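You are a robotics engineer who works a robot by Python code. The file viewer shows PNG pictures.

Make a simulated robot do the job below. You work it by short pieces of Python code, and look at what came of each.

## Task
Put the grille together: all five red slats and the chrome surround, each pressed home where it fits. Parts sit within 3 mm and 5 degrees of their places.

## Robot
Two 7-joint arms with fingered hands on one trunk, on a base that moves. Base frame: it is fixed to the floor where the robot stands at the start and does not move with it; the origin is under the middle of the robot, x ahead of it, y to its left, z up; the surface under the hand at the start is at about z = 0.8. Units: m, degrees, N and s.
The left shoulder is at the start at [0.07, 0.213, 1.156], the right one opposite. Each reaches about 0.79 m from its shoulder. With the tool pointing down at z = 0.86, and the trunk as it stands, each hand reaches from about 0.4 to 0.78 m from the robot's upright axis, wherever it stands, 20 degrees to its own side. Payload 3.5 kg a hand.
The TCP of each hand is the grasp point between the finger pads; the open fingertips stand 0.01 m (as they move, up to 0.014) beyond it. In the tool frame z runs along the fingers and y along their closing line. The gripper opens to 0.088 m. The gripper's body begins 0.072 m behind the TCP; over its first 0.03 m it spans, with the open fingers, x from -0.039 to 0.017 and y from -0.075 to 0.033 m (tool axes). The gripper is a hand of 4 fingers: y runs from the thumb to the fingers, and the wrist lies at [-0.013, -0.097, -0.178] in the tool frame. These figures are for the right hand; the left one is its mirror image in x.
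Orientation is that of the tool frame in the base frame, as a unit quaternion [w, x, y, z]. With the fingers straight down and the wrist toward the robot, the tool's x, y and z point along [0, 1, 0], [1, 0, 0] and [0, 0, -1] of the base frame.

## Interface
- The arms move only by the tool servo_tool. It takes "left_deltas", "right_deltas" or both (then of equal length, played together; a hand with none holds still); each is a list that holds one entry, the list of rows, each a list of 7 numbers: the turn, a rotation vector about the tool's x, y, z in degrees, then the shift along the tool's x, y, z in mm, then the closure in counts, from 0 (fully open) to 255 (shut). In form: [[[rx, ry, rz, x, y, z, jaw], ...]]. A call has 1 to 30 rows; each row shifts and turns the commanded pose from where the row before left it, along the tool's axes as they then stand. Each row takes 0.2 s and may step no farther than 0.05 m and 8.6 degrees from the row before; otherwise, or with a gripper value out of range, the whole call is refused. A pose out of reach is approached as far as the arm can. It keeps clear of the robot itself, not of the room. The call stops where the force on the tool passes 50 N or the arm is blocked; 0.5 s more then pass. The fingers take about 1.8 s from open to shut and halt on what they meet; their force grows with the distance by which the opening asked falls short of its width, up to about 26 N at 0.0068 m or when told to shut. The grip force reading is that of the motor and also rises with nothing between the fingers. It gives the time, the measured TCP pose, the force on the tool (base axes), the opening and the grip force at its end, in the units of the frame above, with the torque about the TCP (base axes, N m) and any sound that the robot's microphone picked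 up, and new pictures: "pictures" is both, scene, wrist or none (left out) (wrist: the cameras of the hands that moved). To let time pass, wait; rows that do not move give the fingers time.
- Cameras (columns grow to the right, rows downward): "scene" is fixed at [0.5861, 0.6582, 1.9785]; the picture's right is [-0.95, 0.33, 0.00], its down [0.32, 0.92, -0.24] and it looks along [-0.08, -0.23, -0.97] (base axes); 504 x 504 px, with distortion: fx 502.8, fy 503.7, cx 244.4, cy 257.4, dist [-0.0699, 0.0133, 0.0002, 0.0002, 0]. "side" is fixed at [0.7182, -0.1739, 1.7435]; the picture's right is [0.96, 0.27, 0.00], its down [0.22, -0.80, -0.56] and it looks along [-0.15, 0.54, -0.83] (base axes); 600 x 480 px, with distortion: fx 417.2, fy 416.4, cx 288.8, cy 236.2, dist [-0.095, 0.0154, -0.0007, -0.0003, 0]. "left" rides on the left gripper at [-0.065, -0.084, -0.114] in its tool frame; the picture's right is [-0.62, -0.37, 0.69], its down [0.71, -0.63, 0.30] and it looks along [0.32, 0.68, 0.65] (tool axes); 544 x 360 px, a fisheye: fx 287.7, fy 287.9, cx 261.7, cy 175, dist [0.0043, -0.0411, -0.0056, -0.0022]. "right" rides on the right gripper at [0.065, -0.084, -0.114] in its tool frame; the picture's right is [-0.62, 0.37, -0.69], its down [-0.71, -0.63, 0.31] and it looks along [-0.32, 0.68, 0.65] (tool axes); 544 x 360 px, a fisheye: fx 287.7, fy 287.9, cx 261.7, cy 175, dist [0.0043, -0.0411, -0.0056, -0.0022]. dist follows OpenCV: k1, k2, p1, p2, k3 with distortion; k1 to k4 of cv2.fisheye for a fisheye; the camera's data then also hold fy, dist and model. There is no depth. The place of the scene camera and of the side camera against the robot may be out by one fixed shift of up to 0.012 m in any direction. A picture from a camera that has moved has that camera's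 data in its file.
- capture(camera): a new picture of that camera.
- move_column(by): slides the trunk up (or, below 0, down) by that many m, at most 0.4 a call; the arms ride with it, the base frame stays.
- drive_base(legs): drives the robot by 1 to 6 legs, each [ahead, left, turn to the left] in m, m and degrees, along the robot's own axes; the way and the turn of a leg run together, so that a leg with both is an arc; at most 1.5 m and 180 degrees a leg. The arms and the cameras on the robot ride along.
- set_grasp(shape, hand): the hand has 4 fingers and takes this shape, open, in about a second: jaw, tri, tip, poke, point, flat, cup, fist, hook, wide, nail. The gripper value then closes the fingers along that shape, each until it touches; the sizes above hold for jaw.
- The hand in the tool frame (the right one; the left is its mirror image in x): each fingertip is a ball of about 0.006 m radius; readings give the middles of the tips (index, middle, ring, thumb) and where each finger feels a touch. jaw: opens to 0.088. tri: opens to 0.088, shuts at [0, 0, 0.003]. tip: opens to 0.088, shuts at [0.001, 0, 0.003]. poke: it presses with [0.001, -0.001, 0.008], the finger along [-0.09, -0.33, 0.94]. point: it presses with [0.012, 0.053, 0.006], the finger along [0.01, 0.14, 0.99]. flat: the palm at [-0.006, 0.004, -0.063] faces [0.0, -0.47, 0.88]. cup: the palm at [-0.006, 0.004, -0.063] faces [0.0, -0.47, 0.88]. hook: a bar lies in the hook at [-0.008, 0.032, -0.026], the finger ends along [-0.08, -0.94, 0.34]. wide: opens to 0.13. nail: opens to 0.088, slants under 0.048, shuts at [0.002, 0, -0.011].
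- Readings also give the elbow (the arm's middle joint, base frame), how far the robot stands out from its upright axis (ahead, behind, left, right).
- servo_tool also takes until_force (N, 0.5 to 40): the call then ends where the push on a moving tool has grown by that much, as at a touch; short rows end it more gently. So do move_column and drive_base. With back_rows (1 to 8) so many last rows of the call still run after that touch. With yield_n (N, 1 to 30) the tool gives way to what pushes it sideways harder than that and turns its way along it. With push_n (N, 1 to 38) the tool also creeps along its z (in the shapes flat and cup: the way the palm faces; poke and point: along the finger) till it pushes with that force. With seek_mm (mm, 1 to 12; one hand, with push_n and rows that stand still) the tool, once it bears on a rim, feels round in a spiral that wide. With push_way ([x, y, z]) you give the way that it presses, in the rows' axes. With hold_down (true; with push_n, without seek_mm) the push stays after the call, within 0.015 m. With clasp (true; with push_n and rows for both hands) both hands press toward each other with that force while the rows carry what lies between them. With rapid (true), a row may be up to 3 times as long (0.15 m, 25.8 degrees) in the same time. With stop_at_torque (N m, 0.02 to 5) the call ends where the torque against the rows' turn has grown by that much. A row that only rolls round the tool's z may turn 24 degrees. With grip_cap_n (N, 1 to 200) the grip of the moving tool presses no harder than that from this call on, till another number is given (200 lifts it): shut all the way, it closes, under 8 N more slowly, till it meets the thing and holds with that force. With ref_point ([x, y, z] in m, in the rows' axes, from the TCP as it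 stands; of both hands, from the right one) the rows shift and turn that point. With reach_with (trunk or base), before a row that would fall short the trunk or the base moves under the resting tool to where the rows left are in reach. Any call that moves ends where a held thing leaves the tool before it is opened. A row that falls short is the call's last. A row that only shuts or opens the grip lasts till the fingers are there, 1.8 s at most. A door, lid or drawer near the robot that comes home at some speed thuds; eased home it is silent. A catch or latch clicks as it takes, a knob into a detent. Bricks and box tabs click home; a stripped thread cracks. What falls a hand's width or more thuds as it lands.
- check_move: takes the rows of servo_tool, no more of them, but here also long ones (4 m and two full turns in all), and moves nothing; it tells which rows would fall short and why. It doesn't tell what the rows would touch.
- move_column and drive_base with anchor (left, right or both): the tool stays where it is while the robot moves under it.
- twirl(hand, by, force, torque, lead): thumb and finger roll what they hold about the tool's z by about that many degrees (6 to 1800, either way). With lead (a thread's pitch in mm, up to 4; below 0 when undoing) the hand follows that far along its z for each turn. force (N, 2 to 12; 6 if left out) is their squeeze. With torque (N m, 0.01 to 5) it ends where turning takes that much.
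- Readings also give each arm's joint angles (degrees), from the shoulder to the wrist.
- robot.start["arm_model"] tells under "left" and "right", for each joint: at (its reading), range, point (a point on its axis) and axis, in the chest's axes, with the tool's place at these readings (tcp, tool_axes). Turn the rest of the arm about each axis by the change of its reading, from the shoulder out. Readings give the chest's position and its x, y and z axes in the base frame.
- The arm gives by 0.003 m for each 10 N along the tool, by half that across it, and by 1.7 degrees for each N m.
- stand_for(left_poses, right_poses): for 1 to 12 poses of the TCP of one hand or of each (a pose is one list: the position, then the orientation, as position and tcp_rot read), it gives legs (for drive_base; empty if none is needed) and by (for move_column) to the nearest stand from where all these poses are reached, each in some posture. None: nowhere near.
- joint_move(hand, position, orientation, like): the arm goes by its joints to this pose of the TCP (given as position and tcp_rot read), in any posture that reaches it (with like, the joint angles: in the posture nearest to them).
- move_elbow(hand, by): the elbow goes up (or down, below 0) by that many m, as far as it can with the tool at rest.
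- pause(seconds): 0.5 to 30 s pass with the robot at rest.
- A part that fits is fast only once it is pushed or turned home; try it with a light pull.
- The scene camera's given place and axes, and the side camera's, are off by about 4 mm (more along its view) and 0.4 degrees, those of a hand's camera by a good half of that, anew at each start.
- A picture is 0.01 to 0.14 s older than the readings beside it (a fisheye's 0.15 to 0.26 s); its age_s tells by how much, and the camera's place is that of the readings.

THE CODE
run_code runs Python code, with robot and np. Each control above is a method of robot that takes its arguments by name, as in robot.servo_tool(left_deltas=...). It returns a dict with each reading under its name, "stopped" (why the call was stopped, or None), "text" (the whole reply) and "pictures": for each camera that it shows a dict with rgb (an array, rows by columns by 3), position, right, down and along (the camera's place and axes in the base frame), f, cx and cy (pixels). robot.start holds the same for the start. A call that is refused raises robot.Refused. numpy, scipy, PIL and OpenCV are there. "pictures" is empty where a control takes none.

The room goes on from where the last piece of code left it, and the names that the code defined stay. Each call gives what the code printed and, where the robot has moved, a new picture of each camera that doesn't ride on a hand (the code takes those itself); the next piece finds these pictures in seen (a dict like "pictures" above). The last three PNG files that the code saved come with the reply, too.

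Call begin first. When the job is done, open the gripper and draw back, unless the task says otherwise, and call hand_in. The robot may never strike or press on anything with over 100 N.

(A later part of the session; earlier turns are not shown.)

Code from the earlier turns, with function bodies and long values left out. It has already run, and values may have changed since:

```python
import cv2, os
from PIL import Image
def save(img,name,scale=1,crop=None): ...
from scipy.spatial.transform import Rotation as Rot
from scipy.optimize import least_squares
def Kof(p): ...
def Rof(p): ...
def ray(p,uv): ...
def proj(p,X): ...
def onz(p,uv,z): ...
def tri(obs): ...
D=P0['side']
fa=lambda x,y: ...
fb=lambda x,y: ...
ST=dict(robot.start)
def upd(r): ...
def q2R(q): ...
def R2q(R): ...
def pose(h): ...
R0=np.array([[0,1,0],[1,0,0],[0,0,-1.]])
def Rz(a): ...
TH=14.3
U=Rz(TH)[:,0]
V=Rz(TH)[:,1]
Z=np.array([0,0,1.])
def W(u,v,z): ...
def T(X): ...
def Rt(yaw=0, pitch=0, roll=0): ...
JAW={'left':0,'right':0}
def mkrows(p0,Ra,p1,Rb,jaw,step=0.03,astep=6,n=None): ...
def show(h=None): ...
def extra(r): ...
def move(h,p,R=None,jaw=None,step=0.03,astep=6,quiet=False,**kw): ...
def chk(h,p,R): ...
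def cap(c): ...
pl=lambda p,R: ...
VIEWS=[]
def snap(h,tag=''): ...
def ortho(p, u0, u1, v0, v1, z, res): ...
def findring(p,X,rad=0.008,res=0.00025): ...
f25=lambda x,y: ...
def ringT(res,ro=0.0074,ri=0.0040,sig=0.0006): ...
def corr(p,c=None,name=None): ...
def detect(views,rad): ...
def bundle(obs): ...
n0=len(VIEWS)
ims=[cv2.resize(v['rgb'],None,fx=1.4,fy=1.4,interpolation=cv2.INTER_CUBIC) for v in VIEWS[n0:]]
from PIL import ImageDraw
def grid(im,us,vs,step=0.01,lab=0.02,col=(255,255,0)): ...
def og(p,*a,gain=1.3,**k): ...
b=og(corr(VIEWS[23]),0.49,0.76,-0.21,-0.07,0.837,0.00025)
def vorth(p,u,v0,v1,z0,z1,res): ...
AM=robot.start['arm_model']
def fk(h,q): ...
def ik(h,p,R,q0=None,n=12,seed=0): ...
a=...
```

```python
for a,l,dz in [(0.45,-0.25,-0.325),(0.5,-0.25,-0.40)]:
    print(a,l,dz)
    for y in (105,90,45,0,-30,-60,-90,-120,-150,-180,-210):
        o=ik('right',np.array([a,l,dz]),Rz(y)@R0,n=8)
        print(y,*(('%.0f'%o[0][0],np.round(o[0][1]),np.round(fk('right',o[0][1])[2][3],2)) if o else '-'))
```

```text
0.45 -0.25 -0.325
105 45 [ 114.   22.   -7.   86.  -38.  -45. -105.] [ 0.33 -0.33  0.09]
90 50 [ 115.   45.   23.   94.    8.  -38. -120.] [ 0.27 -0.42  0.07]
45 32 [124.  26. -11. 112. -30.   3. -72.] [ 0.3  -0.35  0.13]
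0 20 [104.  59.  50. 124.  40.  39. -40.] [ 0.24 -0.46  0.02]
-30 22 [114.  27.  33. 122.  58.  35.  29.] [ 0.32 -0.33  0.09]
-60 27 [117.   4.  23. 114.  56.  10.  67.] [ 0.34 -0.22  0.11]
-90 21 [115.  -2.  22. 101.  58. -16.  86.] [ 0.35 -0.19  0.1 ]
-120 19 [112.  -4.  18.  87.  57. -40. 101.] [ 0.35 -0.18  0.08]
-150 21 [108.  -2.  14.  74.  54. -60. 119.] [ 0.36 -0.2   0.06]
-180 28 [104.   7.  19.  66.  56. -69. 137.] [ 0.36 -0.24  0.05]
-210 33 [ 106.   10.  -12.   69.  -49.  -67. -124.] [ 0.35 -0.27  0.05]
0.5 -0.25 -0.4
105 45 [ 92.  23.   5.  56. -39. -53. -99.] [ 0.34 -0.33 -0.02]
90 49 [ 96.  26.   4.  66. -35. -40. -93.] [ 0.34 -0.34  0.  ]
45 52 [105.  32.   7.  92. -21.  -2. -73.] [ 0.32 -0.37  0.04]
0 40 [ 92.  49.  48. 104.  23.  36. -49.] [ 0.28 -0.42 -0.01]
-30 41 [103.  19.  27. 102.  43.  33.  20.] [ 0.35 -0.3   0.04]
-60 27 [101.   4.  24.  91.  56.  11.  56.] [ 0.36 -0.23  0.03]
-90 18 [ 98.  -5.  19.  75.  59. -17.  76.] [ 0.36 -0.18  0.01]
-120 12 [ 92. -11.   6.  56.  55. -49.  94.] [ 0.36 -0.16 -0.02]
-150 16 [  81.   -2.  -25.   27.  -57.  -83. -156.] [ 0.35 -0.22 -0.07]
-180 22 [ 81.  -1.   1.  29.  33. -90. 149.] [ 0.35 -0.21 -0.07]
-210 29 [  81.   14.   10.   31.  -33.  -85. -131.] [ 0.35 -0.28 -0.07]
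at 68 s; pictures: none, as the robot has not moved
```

```python
from scipy.spatial import ConvexHull
from scipy.ndimage import map_coordinates
def slatverts(L,w,h,sg,r=0.0012,k=0.31):
    # local: x across (+far), y along, z up; origin at the middle of the top face
    out=[]
    for sx in(-1,1):
        for sz,zc in((1,-r),(-1,-h+r)):
            for an in (0,45,90):
                x=sx*(w/2-r+r*np.cos(np.radians(an)));z=zc+sz*r*np.sin(np.radians(an))
                for sy in(-1,1): out.append((x,sy*(L/2+sg*k*x-0.0002),z))
    return np.array(out)
def silpts(p,Xv,sp=0.006):
    # silhouette sample points as (i,j,t) on hull edges
    d=Xv-p['position'];ax=Xv[0]-Xv[1];ax/=np.linalg.norm(ax);m=d.mean(0);m-=ax*(m@ax);m/=np.linalg.norm(m);b=np.cross(m,ax)
    q=np.c_[d@ax/(d@m),d@b/(d@m)];hv=ConvexHull(q).vertices;out=[]
    for i,j in zip(hv,np.roll(hv,-1)):
        l=np.linalg.norm(Xv[i]-Xv[j])
        if l<0.005: continue
        n=max(3,int(l/sp))
        for t in (np.arange(n)+.5)/n if l>0.03 else (0.3,0.5,0.7): out.append((i,j,t))
    return out
def redmap(rgb):
    f=rgb.astype(np.float32);return f[...,0]-0.5*(f[...,1]+f[...,2])
def handmask(p):
    return p.get('mask')
def findedges(p,Xv,rad=4):
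    if 'red' not in p: p['red']=redmap(p['rgb'])
    S_=silpts(p,Xv);I=np.array([s[0] for s in S_]);J=np.array([s[1] for s in S_]);t=np.array([s[2] for s in S_])[:,None]
    X=Xv[I]*(1-t)+Xv[J]*t;e=Xv[J]-Xv[I];e/=np.linalg.norm(e,axis=1)[:,None]
    a=proj(p,X);tg=proj(p,X+e*1e-4)-a;tg/=np.linalg.norm(tg,axis=1)[:,None];nr=np.c_[tg[:,1],-tg[:,0]]
    c=Xv.mean(0);ax=Xv[0]-Xv[1];ax/=np.linalg.norm(ax);hl=np.abs((Xv-c)@ax).max()-0.012
    inn=proj(p,c+np.clip((X-c)@ax,-hl,hl)[:,None]*ax);nr*=np.sign(((a-inn)*nr).sum(1))[:,None]
    H,Wd=p['rgb'].shape[:2];out=[];s=np.arange(-rad-2.5,rad+2.51,0.25)
    for k in range(len(X)):
        if not(8<a[k,0]<Wd-8 and 8<a[k,1]<H-8): continue
        if p['model']=='fisheye' and np.hypot(a[k,0]-p['cx'],a[k,1]-p['cy'])>265: continue
        pts=a[k]+s[:,None]*nr[k]
        v=np.mean([map_coordinates(p['red'],[pts[:,1]+o*tg[k,1],pts[:,0]+o*tg[k,0]],order=1) for o in(-.7,0,.7)],0)
        g=v[:-8]-v[8:];g[:6]=0;g[-6:]=0;m=g.argmax()+4
        hi=v[m-10:m-5].mean();lo=v[m+6:m+11].mean()
        if hi<35 or lo>0.35*hi or g.max()<15: continue
        mid=(hi+lo)/2;cr=[i for i in range(m-5,m+5) if v[i]>=mid>v[i+1]]
        if len(cr)!=1: continue
        i=cr[0];so=s[i]+0.25*(v[i]-mid)/(v[i]-v[i+1])
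        if p.get('mask') is not None:
            q=a[k]+so*nr[k]
            if p['mask'][int(round(q[1])),int(round(q[0]))]: continue
        out.append((I[k],J[k],t[k,0],a[k]+so*nr[k],nr[k]))
    return out
def edgeres(p,Xv,E):
    if not E: return np.zeros(0)
    I=[e[0] for e in E];J=[e[1] for e in E];t=np.array([e[2] for e in E])[:,None]
    return ((proj(p,Xv[I]*(1-t)+Xv[J]*t)-np.array([e[3] for e in E]))*np.array([e[4] for e in E])).sum(1)
SG=[1,1,-1,-1,1]
x=np.array([0.5155,0.042,0.1,0.383, 0.568,0.043,-1.1,0.427, 0.6205,0.043,-1.0,0.449, 0.6725,0.043,-0.1,0.358, 0.724,0.043,0.9,0.404, 0.837,0.013,0.015])
def rackv(x,i):
    u,v,a,L=x[4*i:4*i+4];return slatverts(L,x[21],x[22],SG[i])@Rz(TH+a).T+W(u,v,x[20])
sv=[corr(VIEWS[k]) for k in (8,10,20,21,22,23,24,25)]
x=np.r_[x,np.zeros(3*len(sv))]
def sh(p,d): q=dict(p);q['position']=p['position']+d;return q
for rad in (4,3,2,1.5):
    E=[[findedges(sh(p,x[23+3*k:26+3*k]),rackv(x,i),rad) for i in range(5)] for k,p in enumerate(sv)]
    def f(x):
        vs=[rackv(x,i) for i in range(5)]
        return np.r_[np.concatenate([edgeres(sh(p,x[23+3*k:26+3*k]),vs[i],E[k][i]) for k,p in enumerate(sv) for i in range(5)]),x[23:]/0.0007]
    o=least_squares(f,x,loss='cauchy',f_scale=0.7,x_scale=np.r_[[.001,.001,.3,.001]*5,[.001]*(3+3*len(sv))]);x=o.x;print(len(o.fun),np.median(np.abs(o.fun)))
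print(x[:20].reshape(5,4),x[20:23]);print(x[23:].reshape(-1,3)*1000);RACK=x.copy()
```

```text
2490 0.14104231652492558
2497 0.15903478944377145
2487 0.1606348665417528
2483 0.1625015920014175
[[ 0.5148  0.0438 -0.2713  0.3825]
 [ 0.5667  0.0436 -1.2874  0.4273]
 [ 0.6185  0.0435 -1.2857  0.4487]
 [ 0.6703  0.0432 -0.3018  0.3592]
 [ 0.7219  0.0426  0.746   0.4042]] [0.8394 0.0129 0.0146]
[[ 0.0677 -1.7852 -0.1417]
 [ 0.1229  0.052   0.3308]
 [-0.6826 -1.1367 -0.1435]
 [-2.2441 -0.2347  0.5413]
 [-2.155   0.3076 -0.0122]
 [ 0.421  -0.4404 -0.4044]
 [ 0.4857  0.3858  0.1628]
 [-0.7103  0.7231 -2.2488]]
at 68 s; pictures: none, as the robot has not moved
```

```python
def onplane(p,uv,X0,n):
    d=ray(p,uv)[0];return p['position']+d*((X0-p['position'])@n)/(d@n)
def local(i,X):
    u,v,a,L=RACK[4*i:4*i+4];return (X-W(u,v,RACK[20]))@Rz(TH+a)
for k,idx,org,pts in [(20,2,(40,20),[(0,(264,597)),(1,(345,395))]),(22,4,(80,60),[(0,(970-810,505)),(1,(1180-810,473))])]:
    p=sh(corr(VIEWS[k]),RACK[23+3*idx:26+3*idx])
    for i,(a,b) in pts:
        u,v,an,L=RACK[4*i:4*i+4]
        X=onplane(p,((a+.5)/4.5-.5+org[0],(b+.5)/4.5-.5+org[1]),W(u,v,0.83),Rz(TH+an)[:,0]);print(k,i,local(i,X))
ims=[]
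for k,idx,v0 in((20,2,0.16),(22,4,-0.17)):
    p=sh(corr(VIEWS[k]),RACK[23+3*idx:26+3*idx])
    im,zs,vs=vorth(p,0.567+0.0225*(v0+0.05-0.0436),v0,v0+0.11,0.80,0.85,0.00015);ims.append(grid(np.clip(im*1.6,0,255).astype(np.uint8),zs,vs,step=0.005,lab=0.01))
save(np.hstack(ims),'a.png')
save(np.hstack([og(corr(VIEWS[0]),0.45,0.72,0.66,0.83,0.847,0.00025,gain=2),og(corr(VIEWS[1]),0.45,0.72,0.31,0.48,0.847,0.00025,gain=2)]),'b.png')
save(np.hstack([og(corr(VIEWS[13]),0.45,0.72,0.66,0.83,0.847,0.00025,gain=2),og(corr(VIEWS[8]),0.45,0.72,0.31,0.48,0.847,0.00025,gain=2)]),'c.png')
```

```text
20 0 [-0.      0.1442 -0.0272]
20 1 [-0.      0.1664 -0.0272]
22 0 [-0.     -0.1449 -0.0272]
22 1 [-0.     -0.1673 -0.0266]
at 68 s; pictures: a.png, b.png, c.png
```

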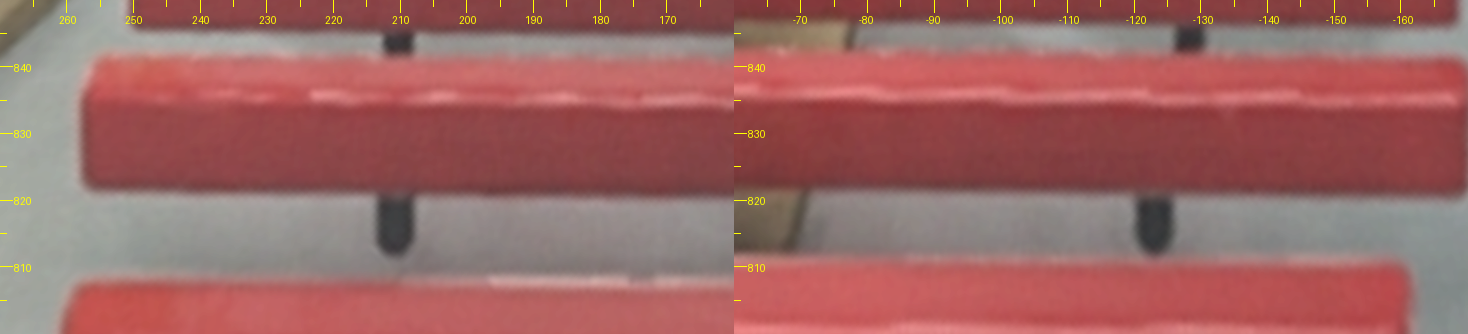

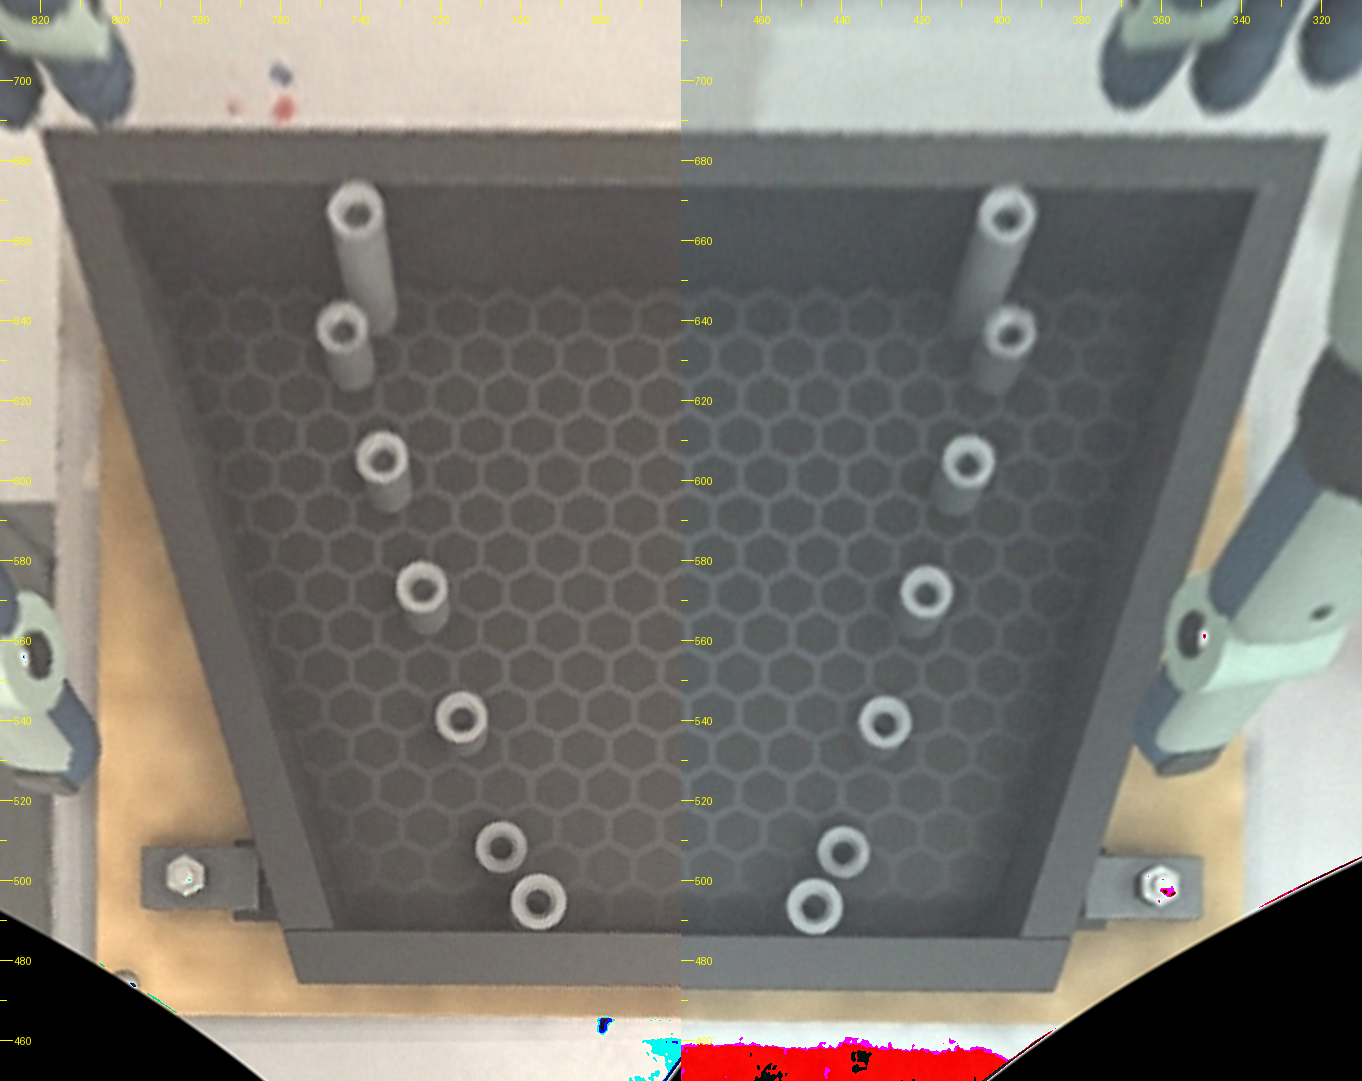

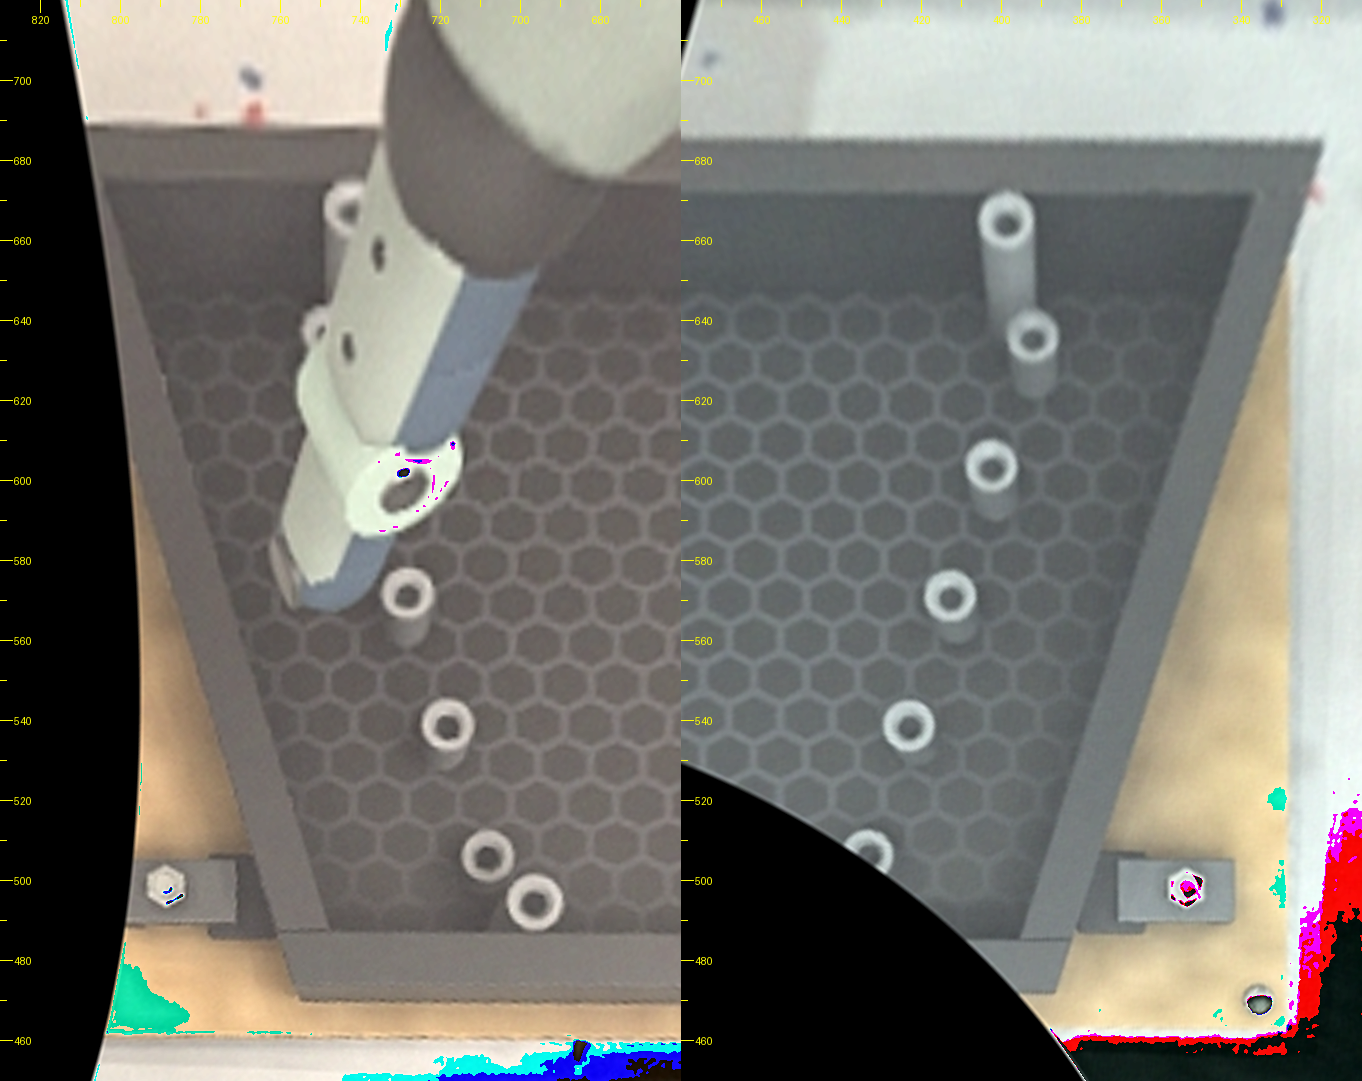

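```python
print('floor',T(onz(D,[(85,225),(100,200),(150,164),(220,164),(250,460)],0)))
move('right',W(0.52,0.28,0.93),Rt(),quiet=True)
r=move('right',W(0.52,0.28,0.93),Rt(),jaw=190); print(ST['right_fingertips'])
move('left',W(0.62,0.44,0.89),Rt(-60))
a=snap('left','x');b=snap('right','x');show()
save(a['rgb'],'a.png',2.5);save(b['rgb'],'b.png',2.5)
```

```text
floor [[-0.4444  0.8793  0.    ]
 [-0.41    1.0484  0.    ]
 [-0.1872  1.3199  0.    ]
 [ 0.2221  1.3242  0.    ]
 [ 0.5032 -0.1948  0.    ]]
   >> right joints allow a turn about the tool's z of: [10.0, -240.0]
right uvz [0.5193 0.2791 0.9305] yaw,roll,pitch [0.33 0.19 0.43] F [ 0.1  0.2 -0.1] M [ 0.01 -0.01  0.  ] w 0.0635 gf 0.1
[[0.0049, 0.0362, 0.0034], [-0.0092, 0.0377, 0.0031], [-0.0229, 0.0385, -0.0001], [0.0002, -0.0387, 0.0028]]
   >> left joints allow a turn about the tool's z of: [50.0, -90.0]
left uvz [0.6195 0.4398 0.887 ] yaw,roll,pitch [-59.99  -0.15   0.06] F [-0.4  0.7 -0.1] M [0.02 0.03 0.01] w 0.0874 gf 0.1
left uvz [0.6195 0.4398 0.887 ] yaw,roll,pitch [-59.99  -0.15   0.06] F [-0.4  0.7 -0.1] M [0.02 0.03 0.01] w 0.0874 gf 0.1
right uvz [0.519  0.2786 0.9307] yaw,roll,pitch [0.33 0.19 0.43] F [-0.9  0.4 -0.2] M [0.   0.01 0.02] w 0.022 gf 0.0
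at 76 s; pictures: scene, side, a.png, b.png
```

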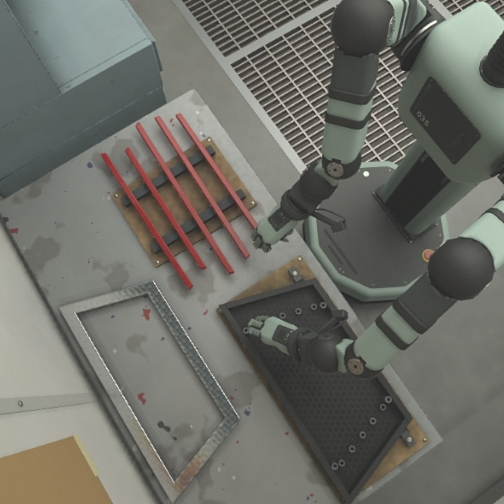

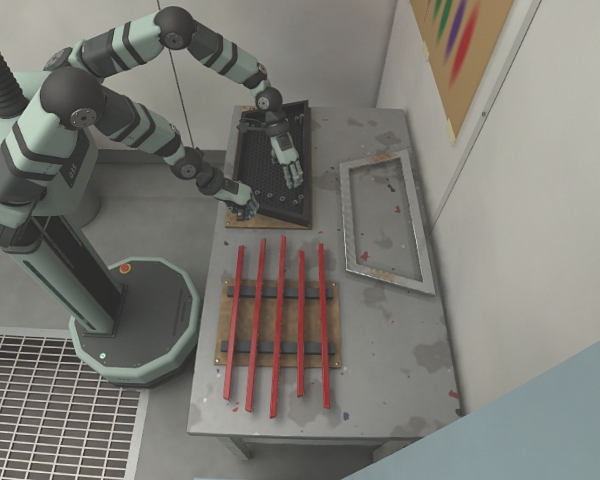

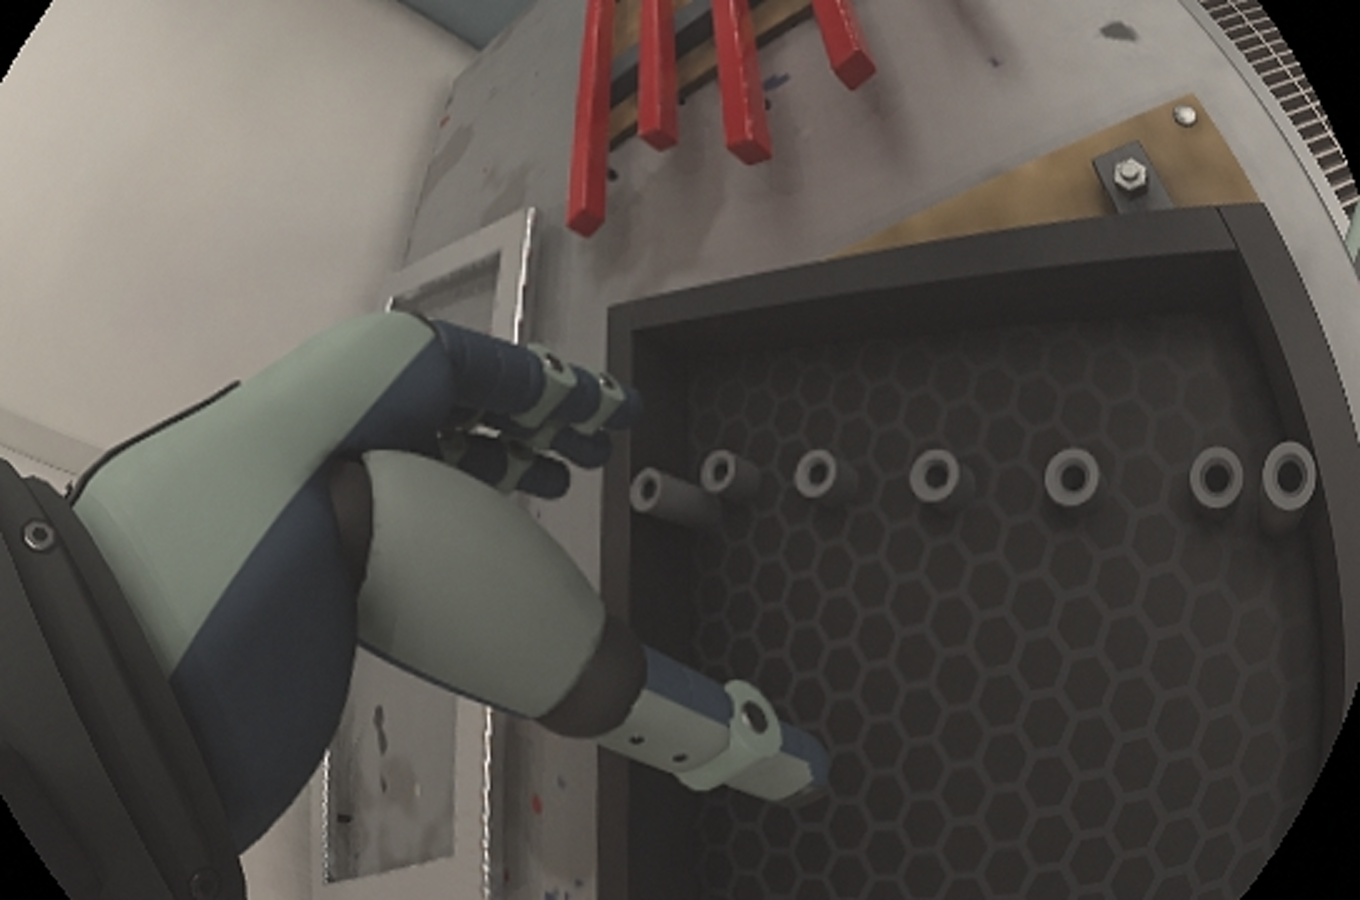

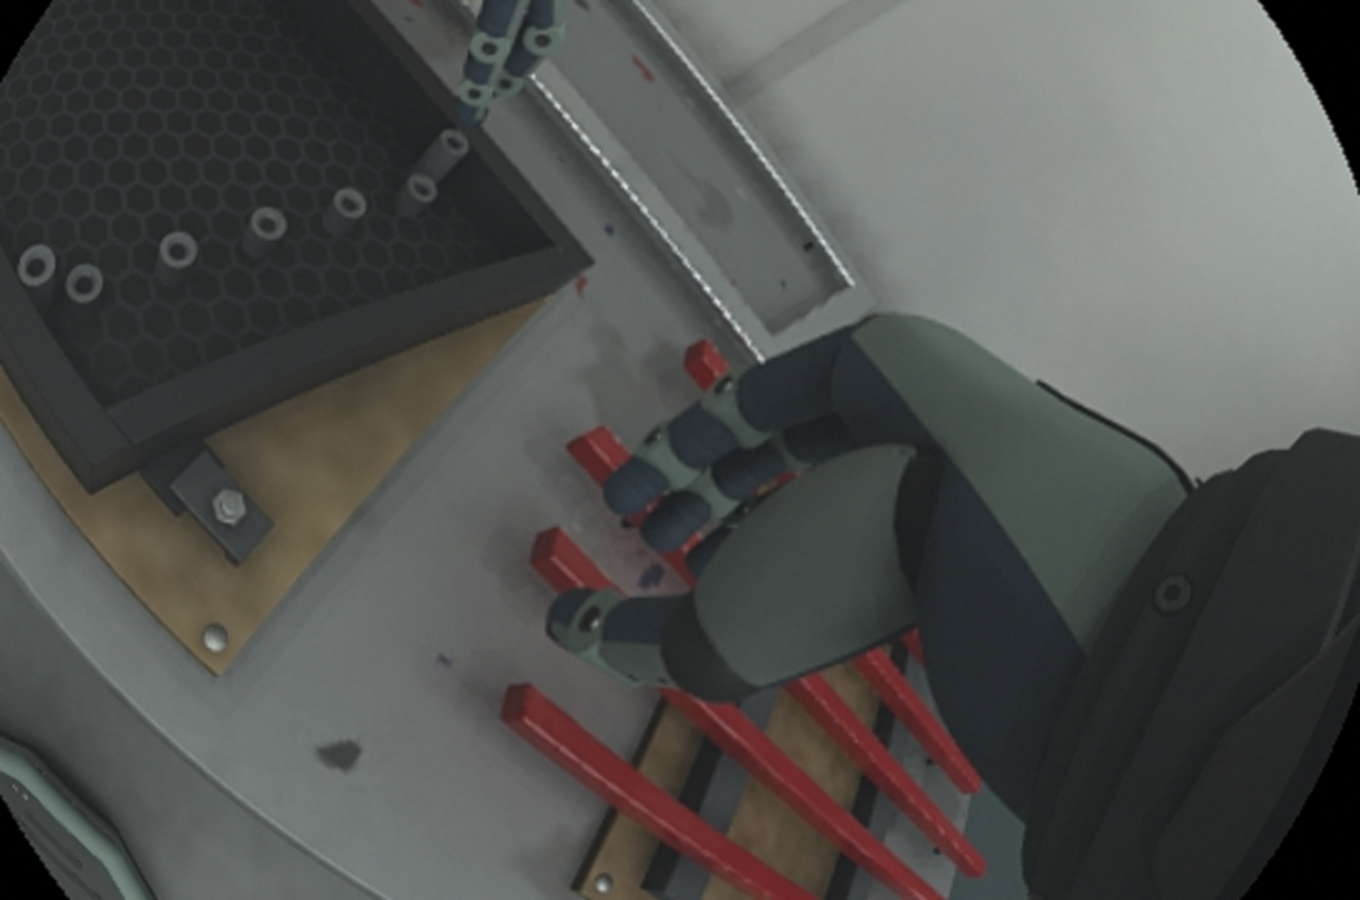

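```python
move('left',W(0.64,0.46,0.975),Rt(-60,15))
a=snap('left','x');show();print(ST['right_fingertips'])
pr,Rr=pose('right');q=corr(a)
im=cv2.resize(a['rgb'],None,fx=2.5,fy=2.5,interpolation=cv2.INTER_CUBIC)
for t in ST['right_fingertips']:
    uv=(proj(q,pr+Rr@np.array(t))[0]+.5)*2.5-.5;cv2.circle(im,tuple(map(int,uv)),3,(255,255,0),-1)
save(im,'a.png')
def uorth(p,v,u0,u1,z0,z1,res):
    zs=np.arange(z1,z0-1e-9,-res);us=np.arange(u1,u0-1e-9,-res)
    zz,uu=np.meshgrid(zs,us,indexing='ij');X=v*V+uu[...,None]*U+zz[...,None]*Z
    px=proj(p,X.reshape(-1,3)).reshape(len(zs),len(us),2).astype(np.float32)
    return cv2.remap(p['rgb'],px[...,0],px[...,1],cv2.INTER_CUBIC),zs,us
im,zs,us=uorth(q,0.282,0.46,0.58,0.91,1.0,0.00015);save(grid(np.clip(im*1.5,0,255).astype(np.uint8),zs,us,step=0.005,lab=0.01),'b.png')
```

```text
>> left joints allow a turn about the tool's z of: [30.0, -200.0]
left uvz [0.6376 0.457  0.975 ] yaw,roll,pitch [-59.84   0.15  14.83] F [-0.8 -0.1 -0.4] M [0.   0.02 0.01] w 0.0874 gf 0.0
left uvz [0.6376 0.457  0.975 ] yaw,roll,pitch [-59.84   0.15  14.83] F [-0.8 -0.1 -0.4] M [0.   0.02 0.01] w 0.0874 gf 0.0
right uvz [0.5192 0.279  0.9306] yaw,roll,pitch [0.33 0.19 0.43] F [ 0.7  0.7 -0.5] M [-0.   -0.04  0.02] w 0.022 gf 0.0
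[[0.0047, 0.0175, 0.0041], [-0.009, 0.0181, 0.0039], [-0.023, 0.0177, -0.0004], [0.0004, -0.0181, 0.0032]]
at 78 s; pictures: scene, side, a.png, b.png
```

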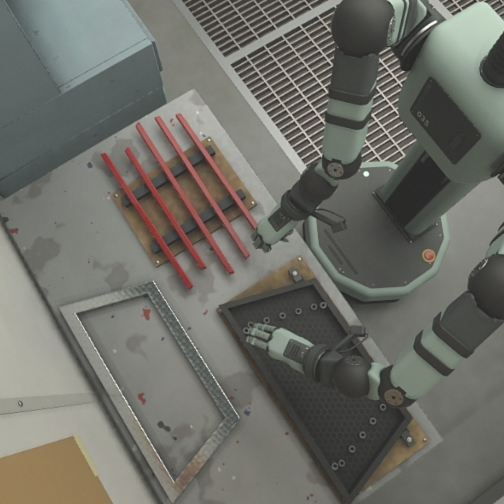

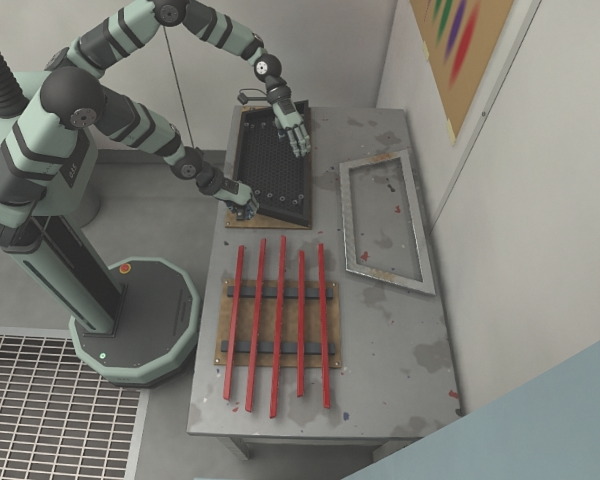

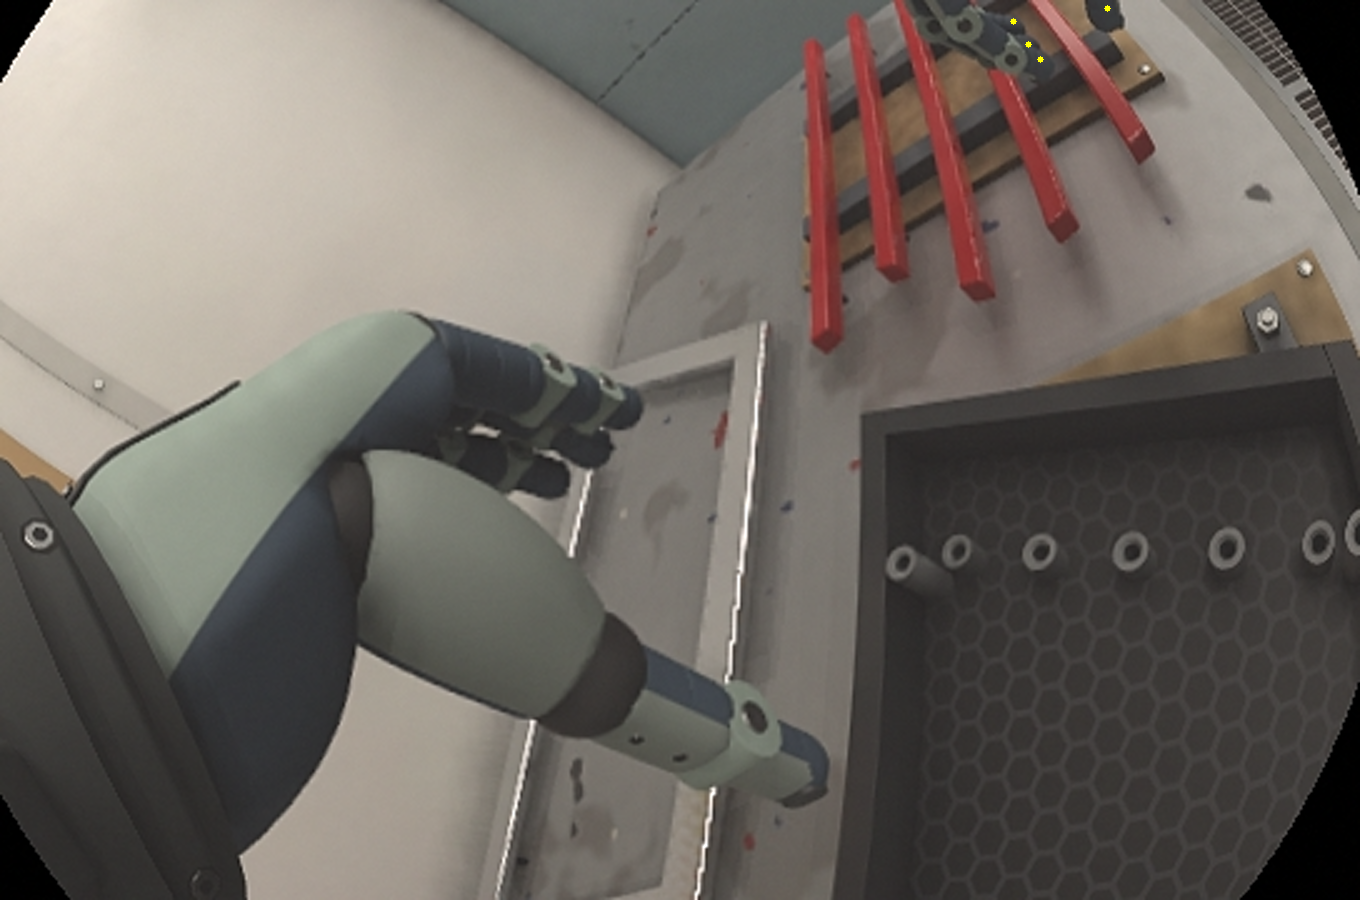

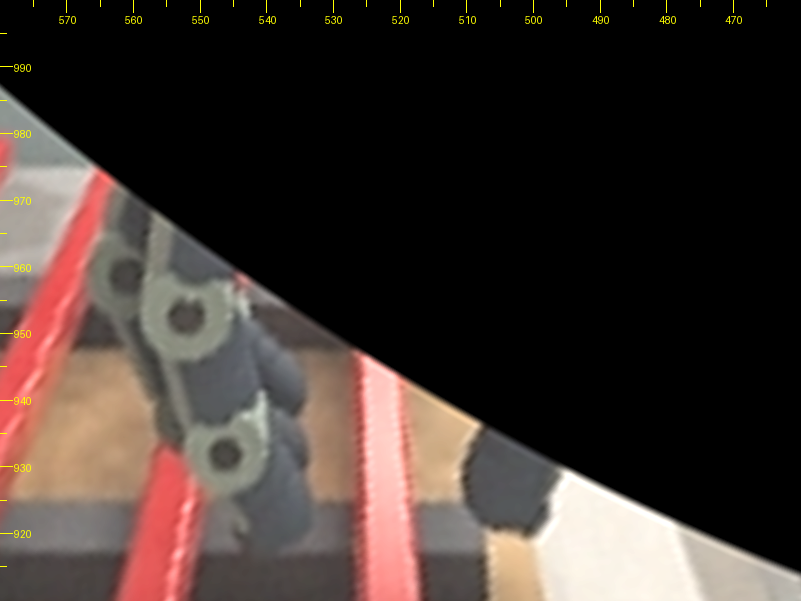

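```python
def fine(h,p,R,n=3,tol=0.0005,atol=0.15):
    for i in range(n):
        p0,Ra=pose(h)
        if np.linalg.norm(p0-p)<tol and np.degrees(Rot.from_matrix(Ra.T@R).magnitude())<atol: break
        r=move(h,p,R,quiet=True)
        if r['stopped']: break
    show(h)
def hold(h,jaw,n=1,**kw):
    JAW[h]=jaw
    r=upd(robot.servo_tool(**{h+'_deltas':[[[0,0,0,0,0,0,jaw]]*n]},**kw));extra(r);show(h);return r
def fitrack(p,i,x0=None):
    u,v,a,L=RACK[4*i:4*i+4];y=np.array([u,v,a]) if x0 is None else np.array(x0)
    mk=lambda y:slatverts(L,0.0129,0.0146,SG[i])@Rz(TH+y[2]).T+W(y[0],y[1],RACK[20])
    y0=y.copy()
    for rad in(5,3,2):
        E=findedges(p,mk(y),rad)
        o=least_squares(lambda y:np.r_[edgeres(p,mk(y),E),(y-y0)/[.003,.002,.5]*0.3],y,loss='cauchy',f_scale=.7,x_scale=[.001,.001,.3]);y=o.x
    return y,len(E),np.median(np.abs(o.fun))
move('left',W(0.56,0.60,0.98),Rt(),quiet=True)
move('right',W(0.5667,0.0456,0.93),Rt(-1.3),jaw=175,quiet=True)
move('right',W(0.5667,0.0456,0.865),Rt(-1.3));fine('right',W(0.5667,0.0456,0.865),Rt(-1.3))
b=snap('right','x');print(fitrack(corr(b),1),RACK[4:8]);save(b['rgb'],'b.png',2.5)
```

```text
>> right joints allow a turn about the tool's z of: [120.0, -230.0]
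right uvz [0.5712 0.0441 0.8659] yaw,roll,pitch [-1.23  0.16  0.02] F [-0.  -0.4  0.2] M [-0.02  0.    0.02] w 0.0261 gf 0.1
right uvz [0.5639 0.0439 0.8656] yaw,roll,pitch [-1.23  0.   -0.  ] F [-0.7  0.7 -0.4] M [ 0.   -0.02  0.  ] w 0.0261 gf 0.0
(array([ 0.5671,  0.047 , -1.3321]), 92, np.float64(0.09156318842398771)) [ 0.5667  0.0436 -1.2874  0.4273]
at 87 s; pictures: scene, side, b.png
```

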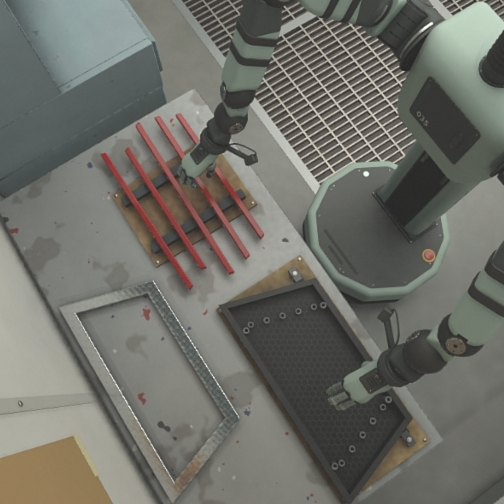

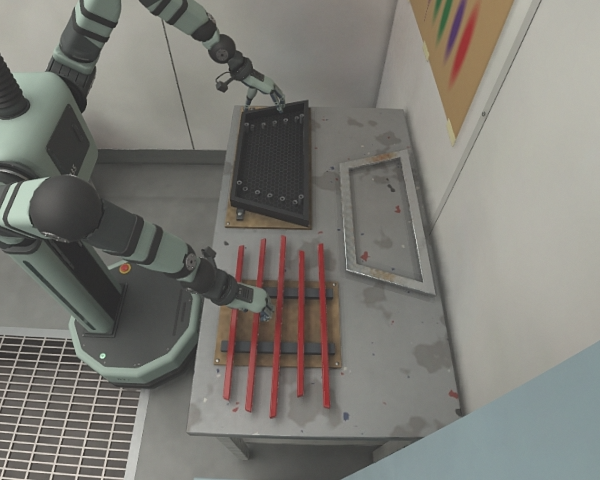

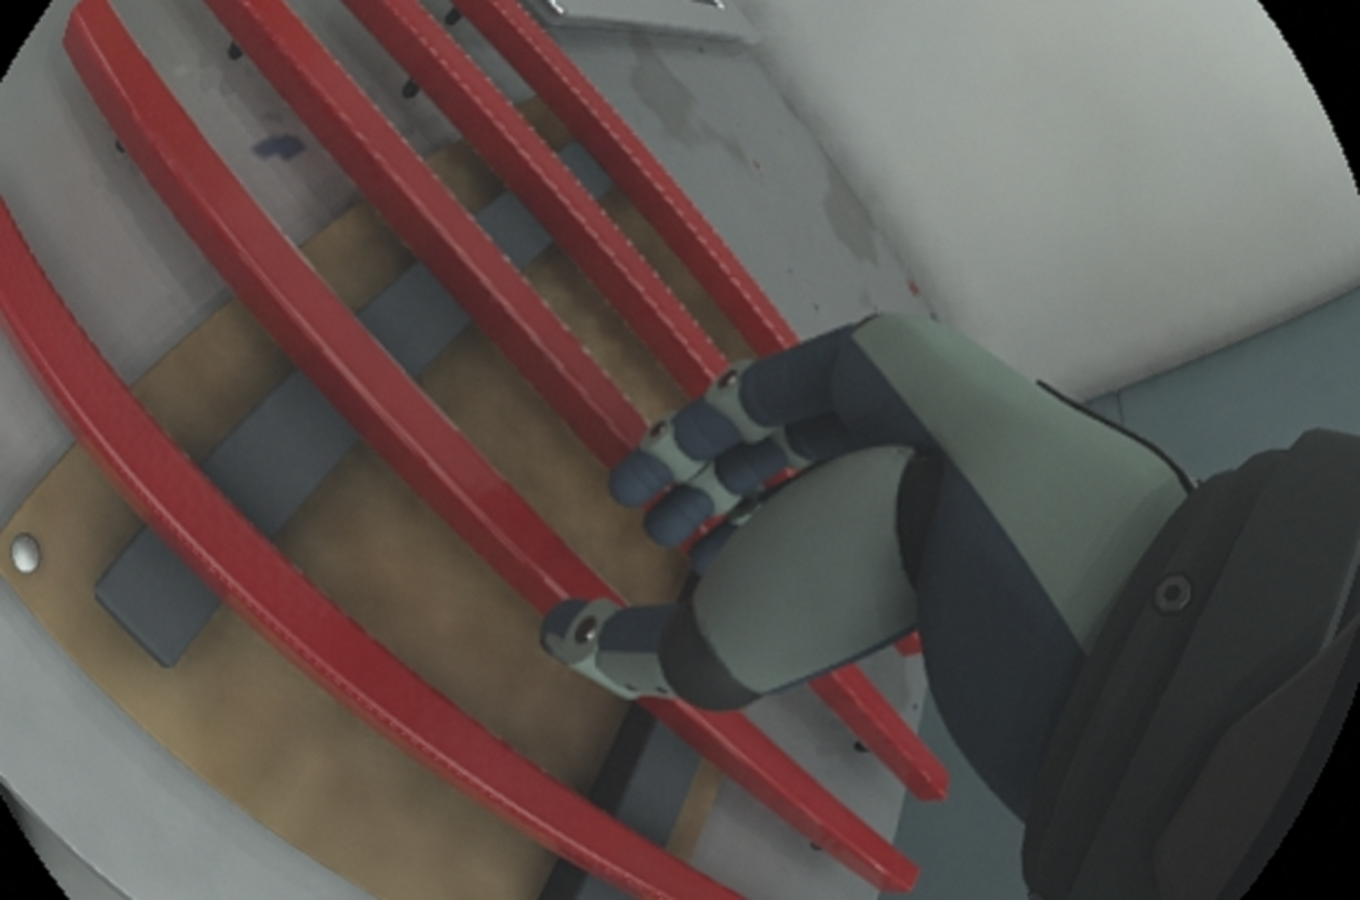

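```python
def rel(h,d,rv=(0,0,0),n=1,pad=0,**kw):
    # d: table-frame shift in mm; rv: table-frame rotation vector in degrees
    p0,Ra=pose(h);dw=Rz(TH)@np.array(d,float)/1000
    Rb=Rot.from_rotvec(Rz(TH)@np.radians(rv)).as_matrix()@Ra
    rows=mkrows(p0,Ra,p0+dw,Rb,JAW[h],n=n)+[[0,0,0,0,0,0,JAW[h]]]*pad
    r=upd(robot.servo_tool(**{h+'_deltas':[rows]},**kw))
    if r['stopped']: print('STOPPED',r['stopped'])
    return r
for d in [(0,0,0),(0,0,0),(2,0,0),(0,0,0),(2,0,0),(-2,0,0),(0,2,0),(0,-2,0),(0,0,2),(0,0,-2)]:
    t0=ST['time_s'];rel('right',d);p1=T(pose('right')[0]);t1=ST['time_s'];upd(robot.pause(seconds=1));print(d,p1,T(pose('right')[0]),round(t1-t0,2),ST['right_joint angles'],ST['chest position'])
```

```text
(0, 0, 0) [0.5639 0.0443 0.8659] [0.564  0.0444 0.8658] 0.8 [128.8, 19.9, 5.7, 110.4, 7.2, 19.0, -16.3] [-0.0413, 0.2991, 1.1554]
(0, 0, 0) [0.564  0.0444 0.8658] [0.564  0.0443 0.8658] 0.3 [128.8, 19.9, 5.7, 110.4, 7.2, 19.0, -16.3] [-0.0413, 0.2991, 1.1554]
(2, 0, 0) [0.5662 0.0457 0.8666] [0.566  0.0457 0.8666] 0.6 [128.4, 19.8, 5.7, 110.0, 7.1, 18.9, -16.4] [-0.0413, 0.2991, 1.1554]
(0, 0, 0) [0.5661 0.0457 0.8666] [0.5661 0.0457 0.8666] 0.3 [128.4, 19.8, 5.7, 110.0, 7.1, 18.9, -16.4] [-0.0413, 0.2991, 1.1554]
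(2, 0, 0) [0.5662 0.046  0.8644] [0.5662 0.046  0.8644] 0.5 [128.1, 19.7, 5.9, 109.5, 7.2, 18.7, -16.2] [-0.0413, 0.2991, 1.1554]
(-2, 0, 0) [0.5644 0.045  0.8639] [0.5645 0.0452 0.864 ] 0.5 [128.3, 19.8, 5.7, 110.0, 7.1, 19.0, -16.4] [-0.0413, 0.2991, 1.1554]
(0, 2, 0) [0.5648 0.0476 0.8636] [0.5647 0.0475 0.8635] 0.5 [128.2, 19.6, 6.0, 110.0, 7.3, 19.1, -16.1] [-0.0413, 0.2991, 1.1554]
(0, -2, 0) [0.5652 0.045  0.8635] [0.5652 0.0451 0.8635] 0.6 [128.3, 19.9, 5.6, 110.0, 7.0, 19.0, -16.5] [-0.0413, 0.2991, 1.1554]
(0, 0, 2) [0.5646 0.0436 0.8652] [0.5647 0.0456 0.866 ] 0.7 [128.8, 19.9, 5.6, 110.2, 7.1, 18.8, -16.4] [-0.0413, 0.2991, 1.1554]
(0, 0, -2) [0.5648 0.0457 0.8651] [0.5647 0.0457 0.8651] 0.4 [128.4, 19.8, 5.7, 110.0, 7.1, 19.0, -16.3] [-0.0413, 0.2991, 1.1554]
at 102 s; pictures: scene, side
```

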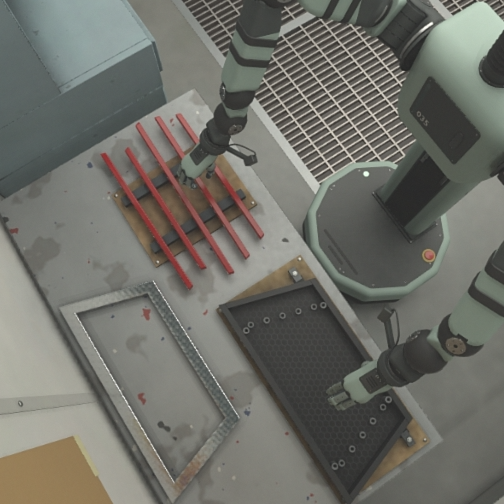

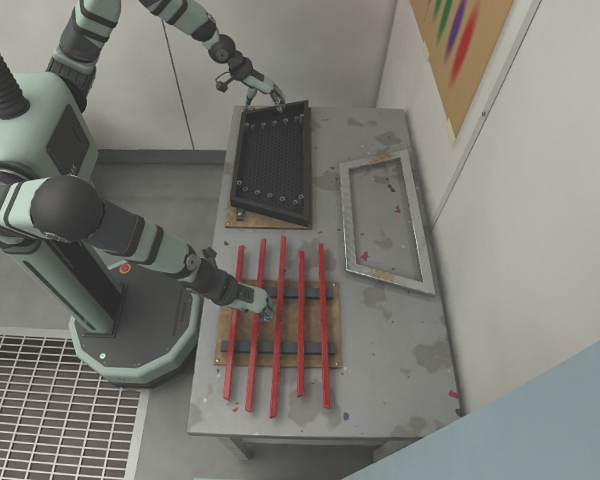

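```python
EST={}
def reset_est(h):
    p,R=pose(h);EST[h]=dict(p=p,R=R,P=0.0011**2,Q=0.2**2)
def est(h): return EST[h]['p'].copy(),EST[h]['R'].copy()
def filt(h,p,R,contact=False):
    e=EST[h];d=np.linalg.norm(p-e['p']);a=np.degrees(Rot.from_matrix(e['R'].T@R).magnitude())
    e['P']+=(0.005*d)**2+0.00015**2+(a*2e-5)**2;e['Q']+=0.02**2+(0.003*a)**2+(0.3*d)**2
    pm,Rm=pose(h)
    if np.linalg.norm(pm-p)>0.007 or np.degrees(Rot.from_matrix(R.T@Rm).magnitude())>1.5:
        print('  (off the aim by',T(pm-p)*1000,'mm',np.degrees(Rot.from_matrix(R.T@Rm).magnitude()).round(1),'deg)')
        if not contact: reset_est(h);return
    if contact or d+a*1e-3<1e-4: e['p']=p;e['R']=R;return
    k=e['P']/(e['P']+0.0011**2);e['P']*=1-k;e['p']=p+k*(pm-p)
    k=e['Q']/(e['Q']+0.2**2);e['Q']*=1-k;e['R']=R@Rot.from_rotvec(k*Rot.from_matrix(R.T@Rm).as_rotvec()).as_matrix()
def extra(r):
    keys=('time_s','left_','right_','trunk','robot x','stands out','chest','left joints allow','right joints allow')
    for l in r['text'].split('\n'):
        if l.strip() and (not l.startswith(keys) or 'touch' in l): print('   >>',l)
def move2(tg,step=0.03,astep=6,n=None,pad=0,quiet=False,contact=False,**kw):
    tg={h:(np.array(p,float),EST[h]['R'] if R is None else R) for h,(p,R) in tg.items()}
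    if n is None: n=max(len(mkrows(*est(h),p,R,0,step,astep)) for h,(p,R) in tg.items())
    rows={h:mkrows(*est(h),p,R,JAW[h],n=n)+[[0,0,0,0,0,0,JAW[h]]]*pad for h,(p,R) in tg.items()}
    for i in range(0,n+pad,30):
        r=upd(robot.servo_tool(**{h+'_deltas':[rows[h][i:i+30]] for h in tg},**kw));extra(r)
        if r['stopped']: print('STOPPED',r['stopped']);break
    for h,(p,R) in tg.items():
        if r['stopped']: reset_est(h)
        else: filt(h,p,R,contact)
        if not quiet: show(h)
    return r
def move(h,p,R=None,jaw=None,**kw):
    if jaw is not None: JAW[h]=jaw
    return move2({h:(p,R)},**kw)
def rel(h,d,rv=(0,0,0),**kw):
    p0,Ra=est(h);return move(h,p0+Rz(TH)@np.array(d,float)/1000,Rot.from_rotvec(Rz(TH)@np.radians(rv)).as_matrix()@Ra,**kw)
def drive(u,v,hd=0):
    x,y,a=ST['robot x, y, heading'];d=Rz(-a)@(W(u,v,0)-np.array([x,y,0]));da=TH+hd-a
    legs=[[float(d[0]),float(d[1]),0]]+([[0,0,float(da)]] if abs(da)>1 else [])
    r=upd(robot.drive_base(legs=legs));extra(r)
    if r['stopped']: print('STOPPED',r['stopped'])
    upd(robot.pause(seconds=0.5))
    x,y,a=ST['robot x, y, heading'];print('base',T([x,y,0])[:2],a-TH);reset_est('left');reset_est('right');show()
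reset_est('left');reset_est('right');EST['right']['p']=W(0.5648,0.0455,0.8645);EST['right']['P']=0.0005**2
move('right',W(0.567,0.0465,0.8364),Rt(-1.3),step=0.008,until_force=6)
hold('right',255,n=3,grip_cap_n=26);print(ST['right_fingertips'])
b=snap('right','x');G0=b;save(b['rgb'],'b.png',2.5)
```

```text
right uvz [0.5664 0.0462 0.8372] yaw,roll,pitch [-1.23  0.   -0.  ] F [-0.2  0.8  0. ] M [-0.01 -0.01 -0.03] w 0.0261 gf 0.0
   >> right_touch: [[0.0058, 0.0066, 0.0038], [-0.0088, 0.0053, 0.0029], [-0.0225, 0.0037, 0.0002], [0.0012, -0.0086, 0.0024]]
right uvz [0.5674 0.0469 0.8378] yaw,roll,pitch [-1.23  0.16  0.02] F [-0.4 -0.4  0.2] M [ 0.03 -0.01  0.02] w 0.006 gf 26.3
[[0.0064, 0.0108, 0.0037], [-0.0092, 0.009, 0.0033], [-0.0236, 0.0063, -0.0001], [0.0015, -0.0108, 0.0021]]
at 105 s; pictures: scene, side, b.png
```

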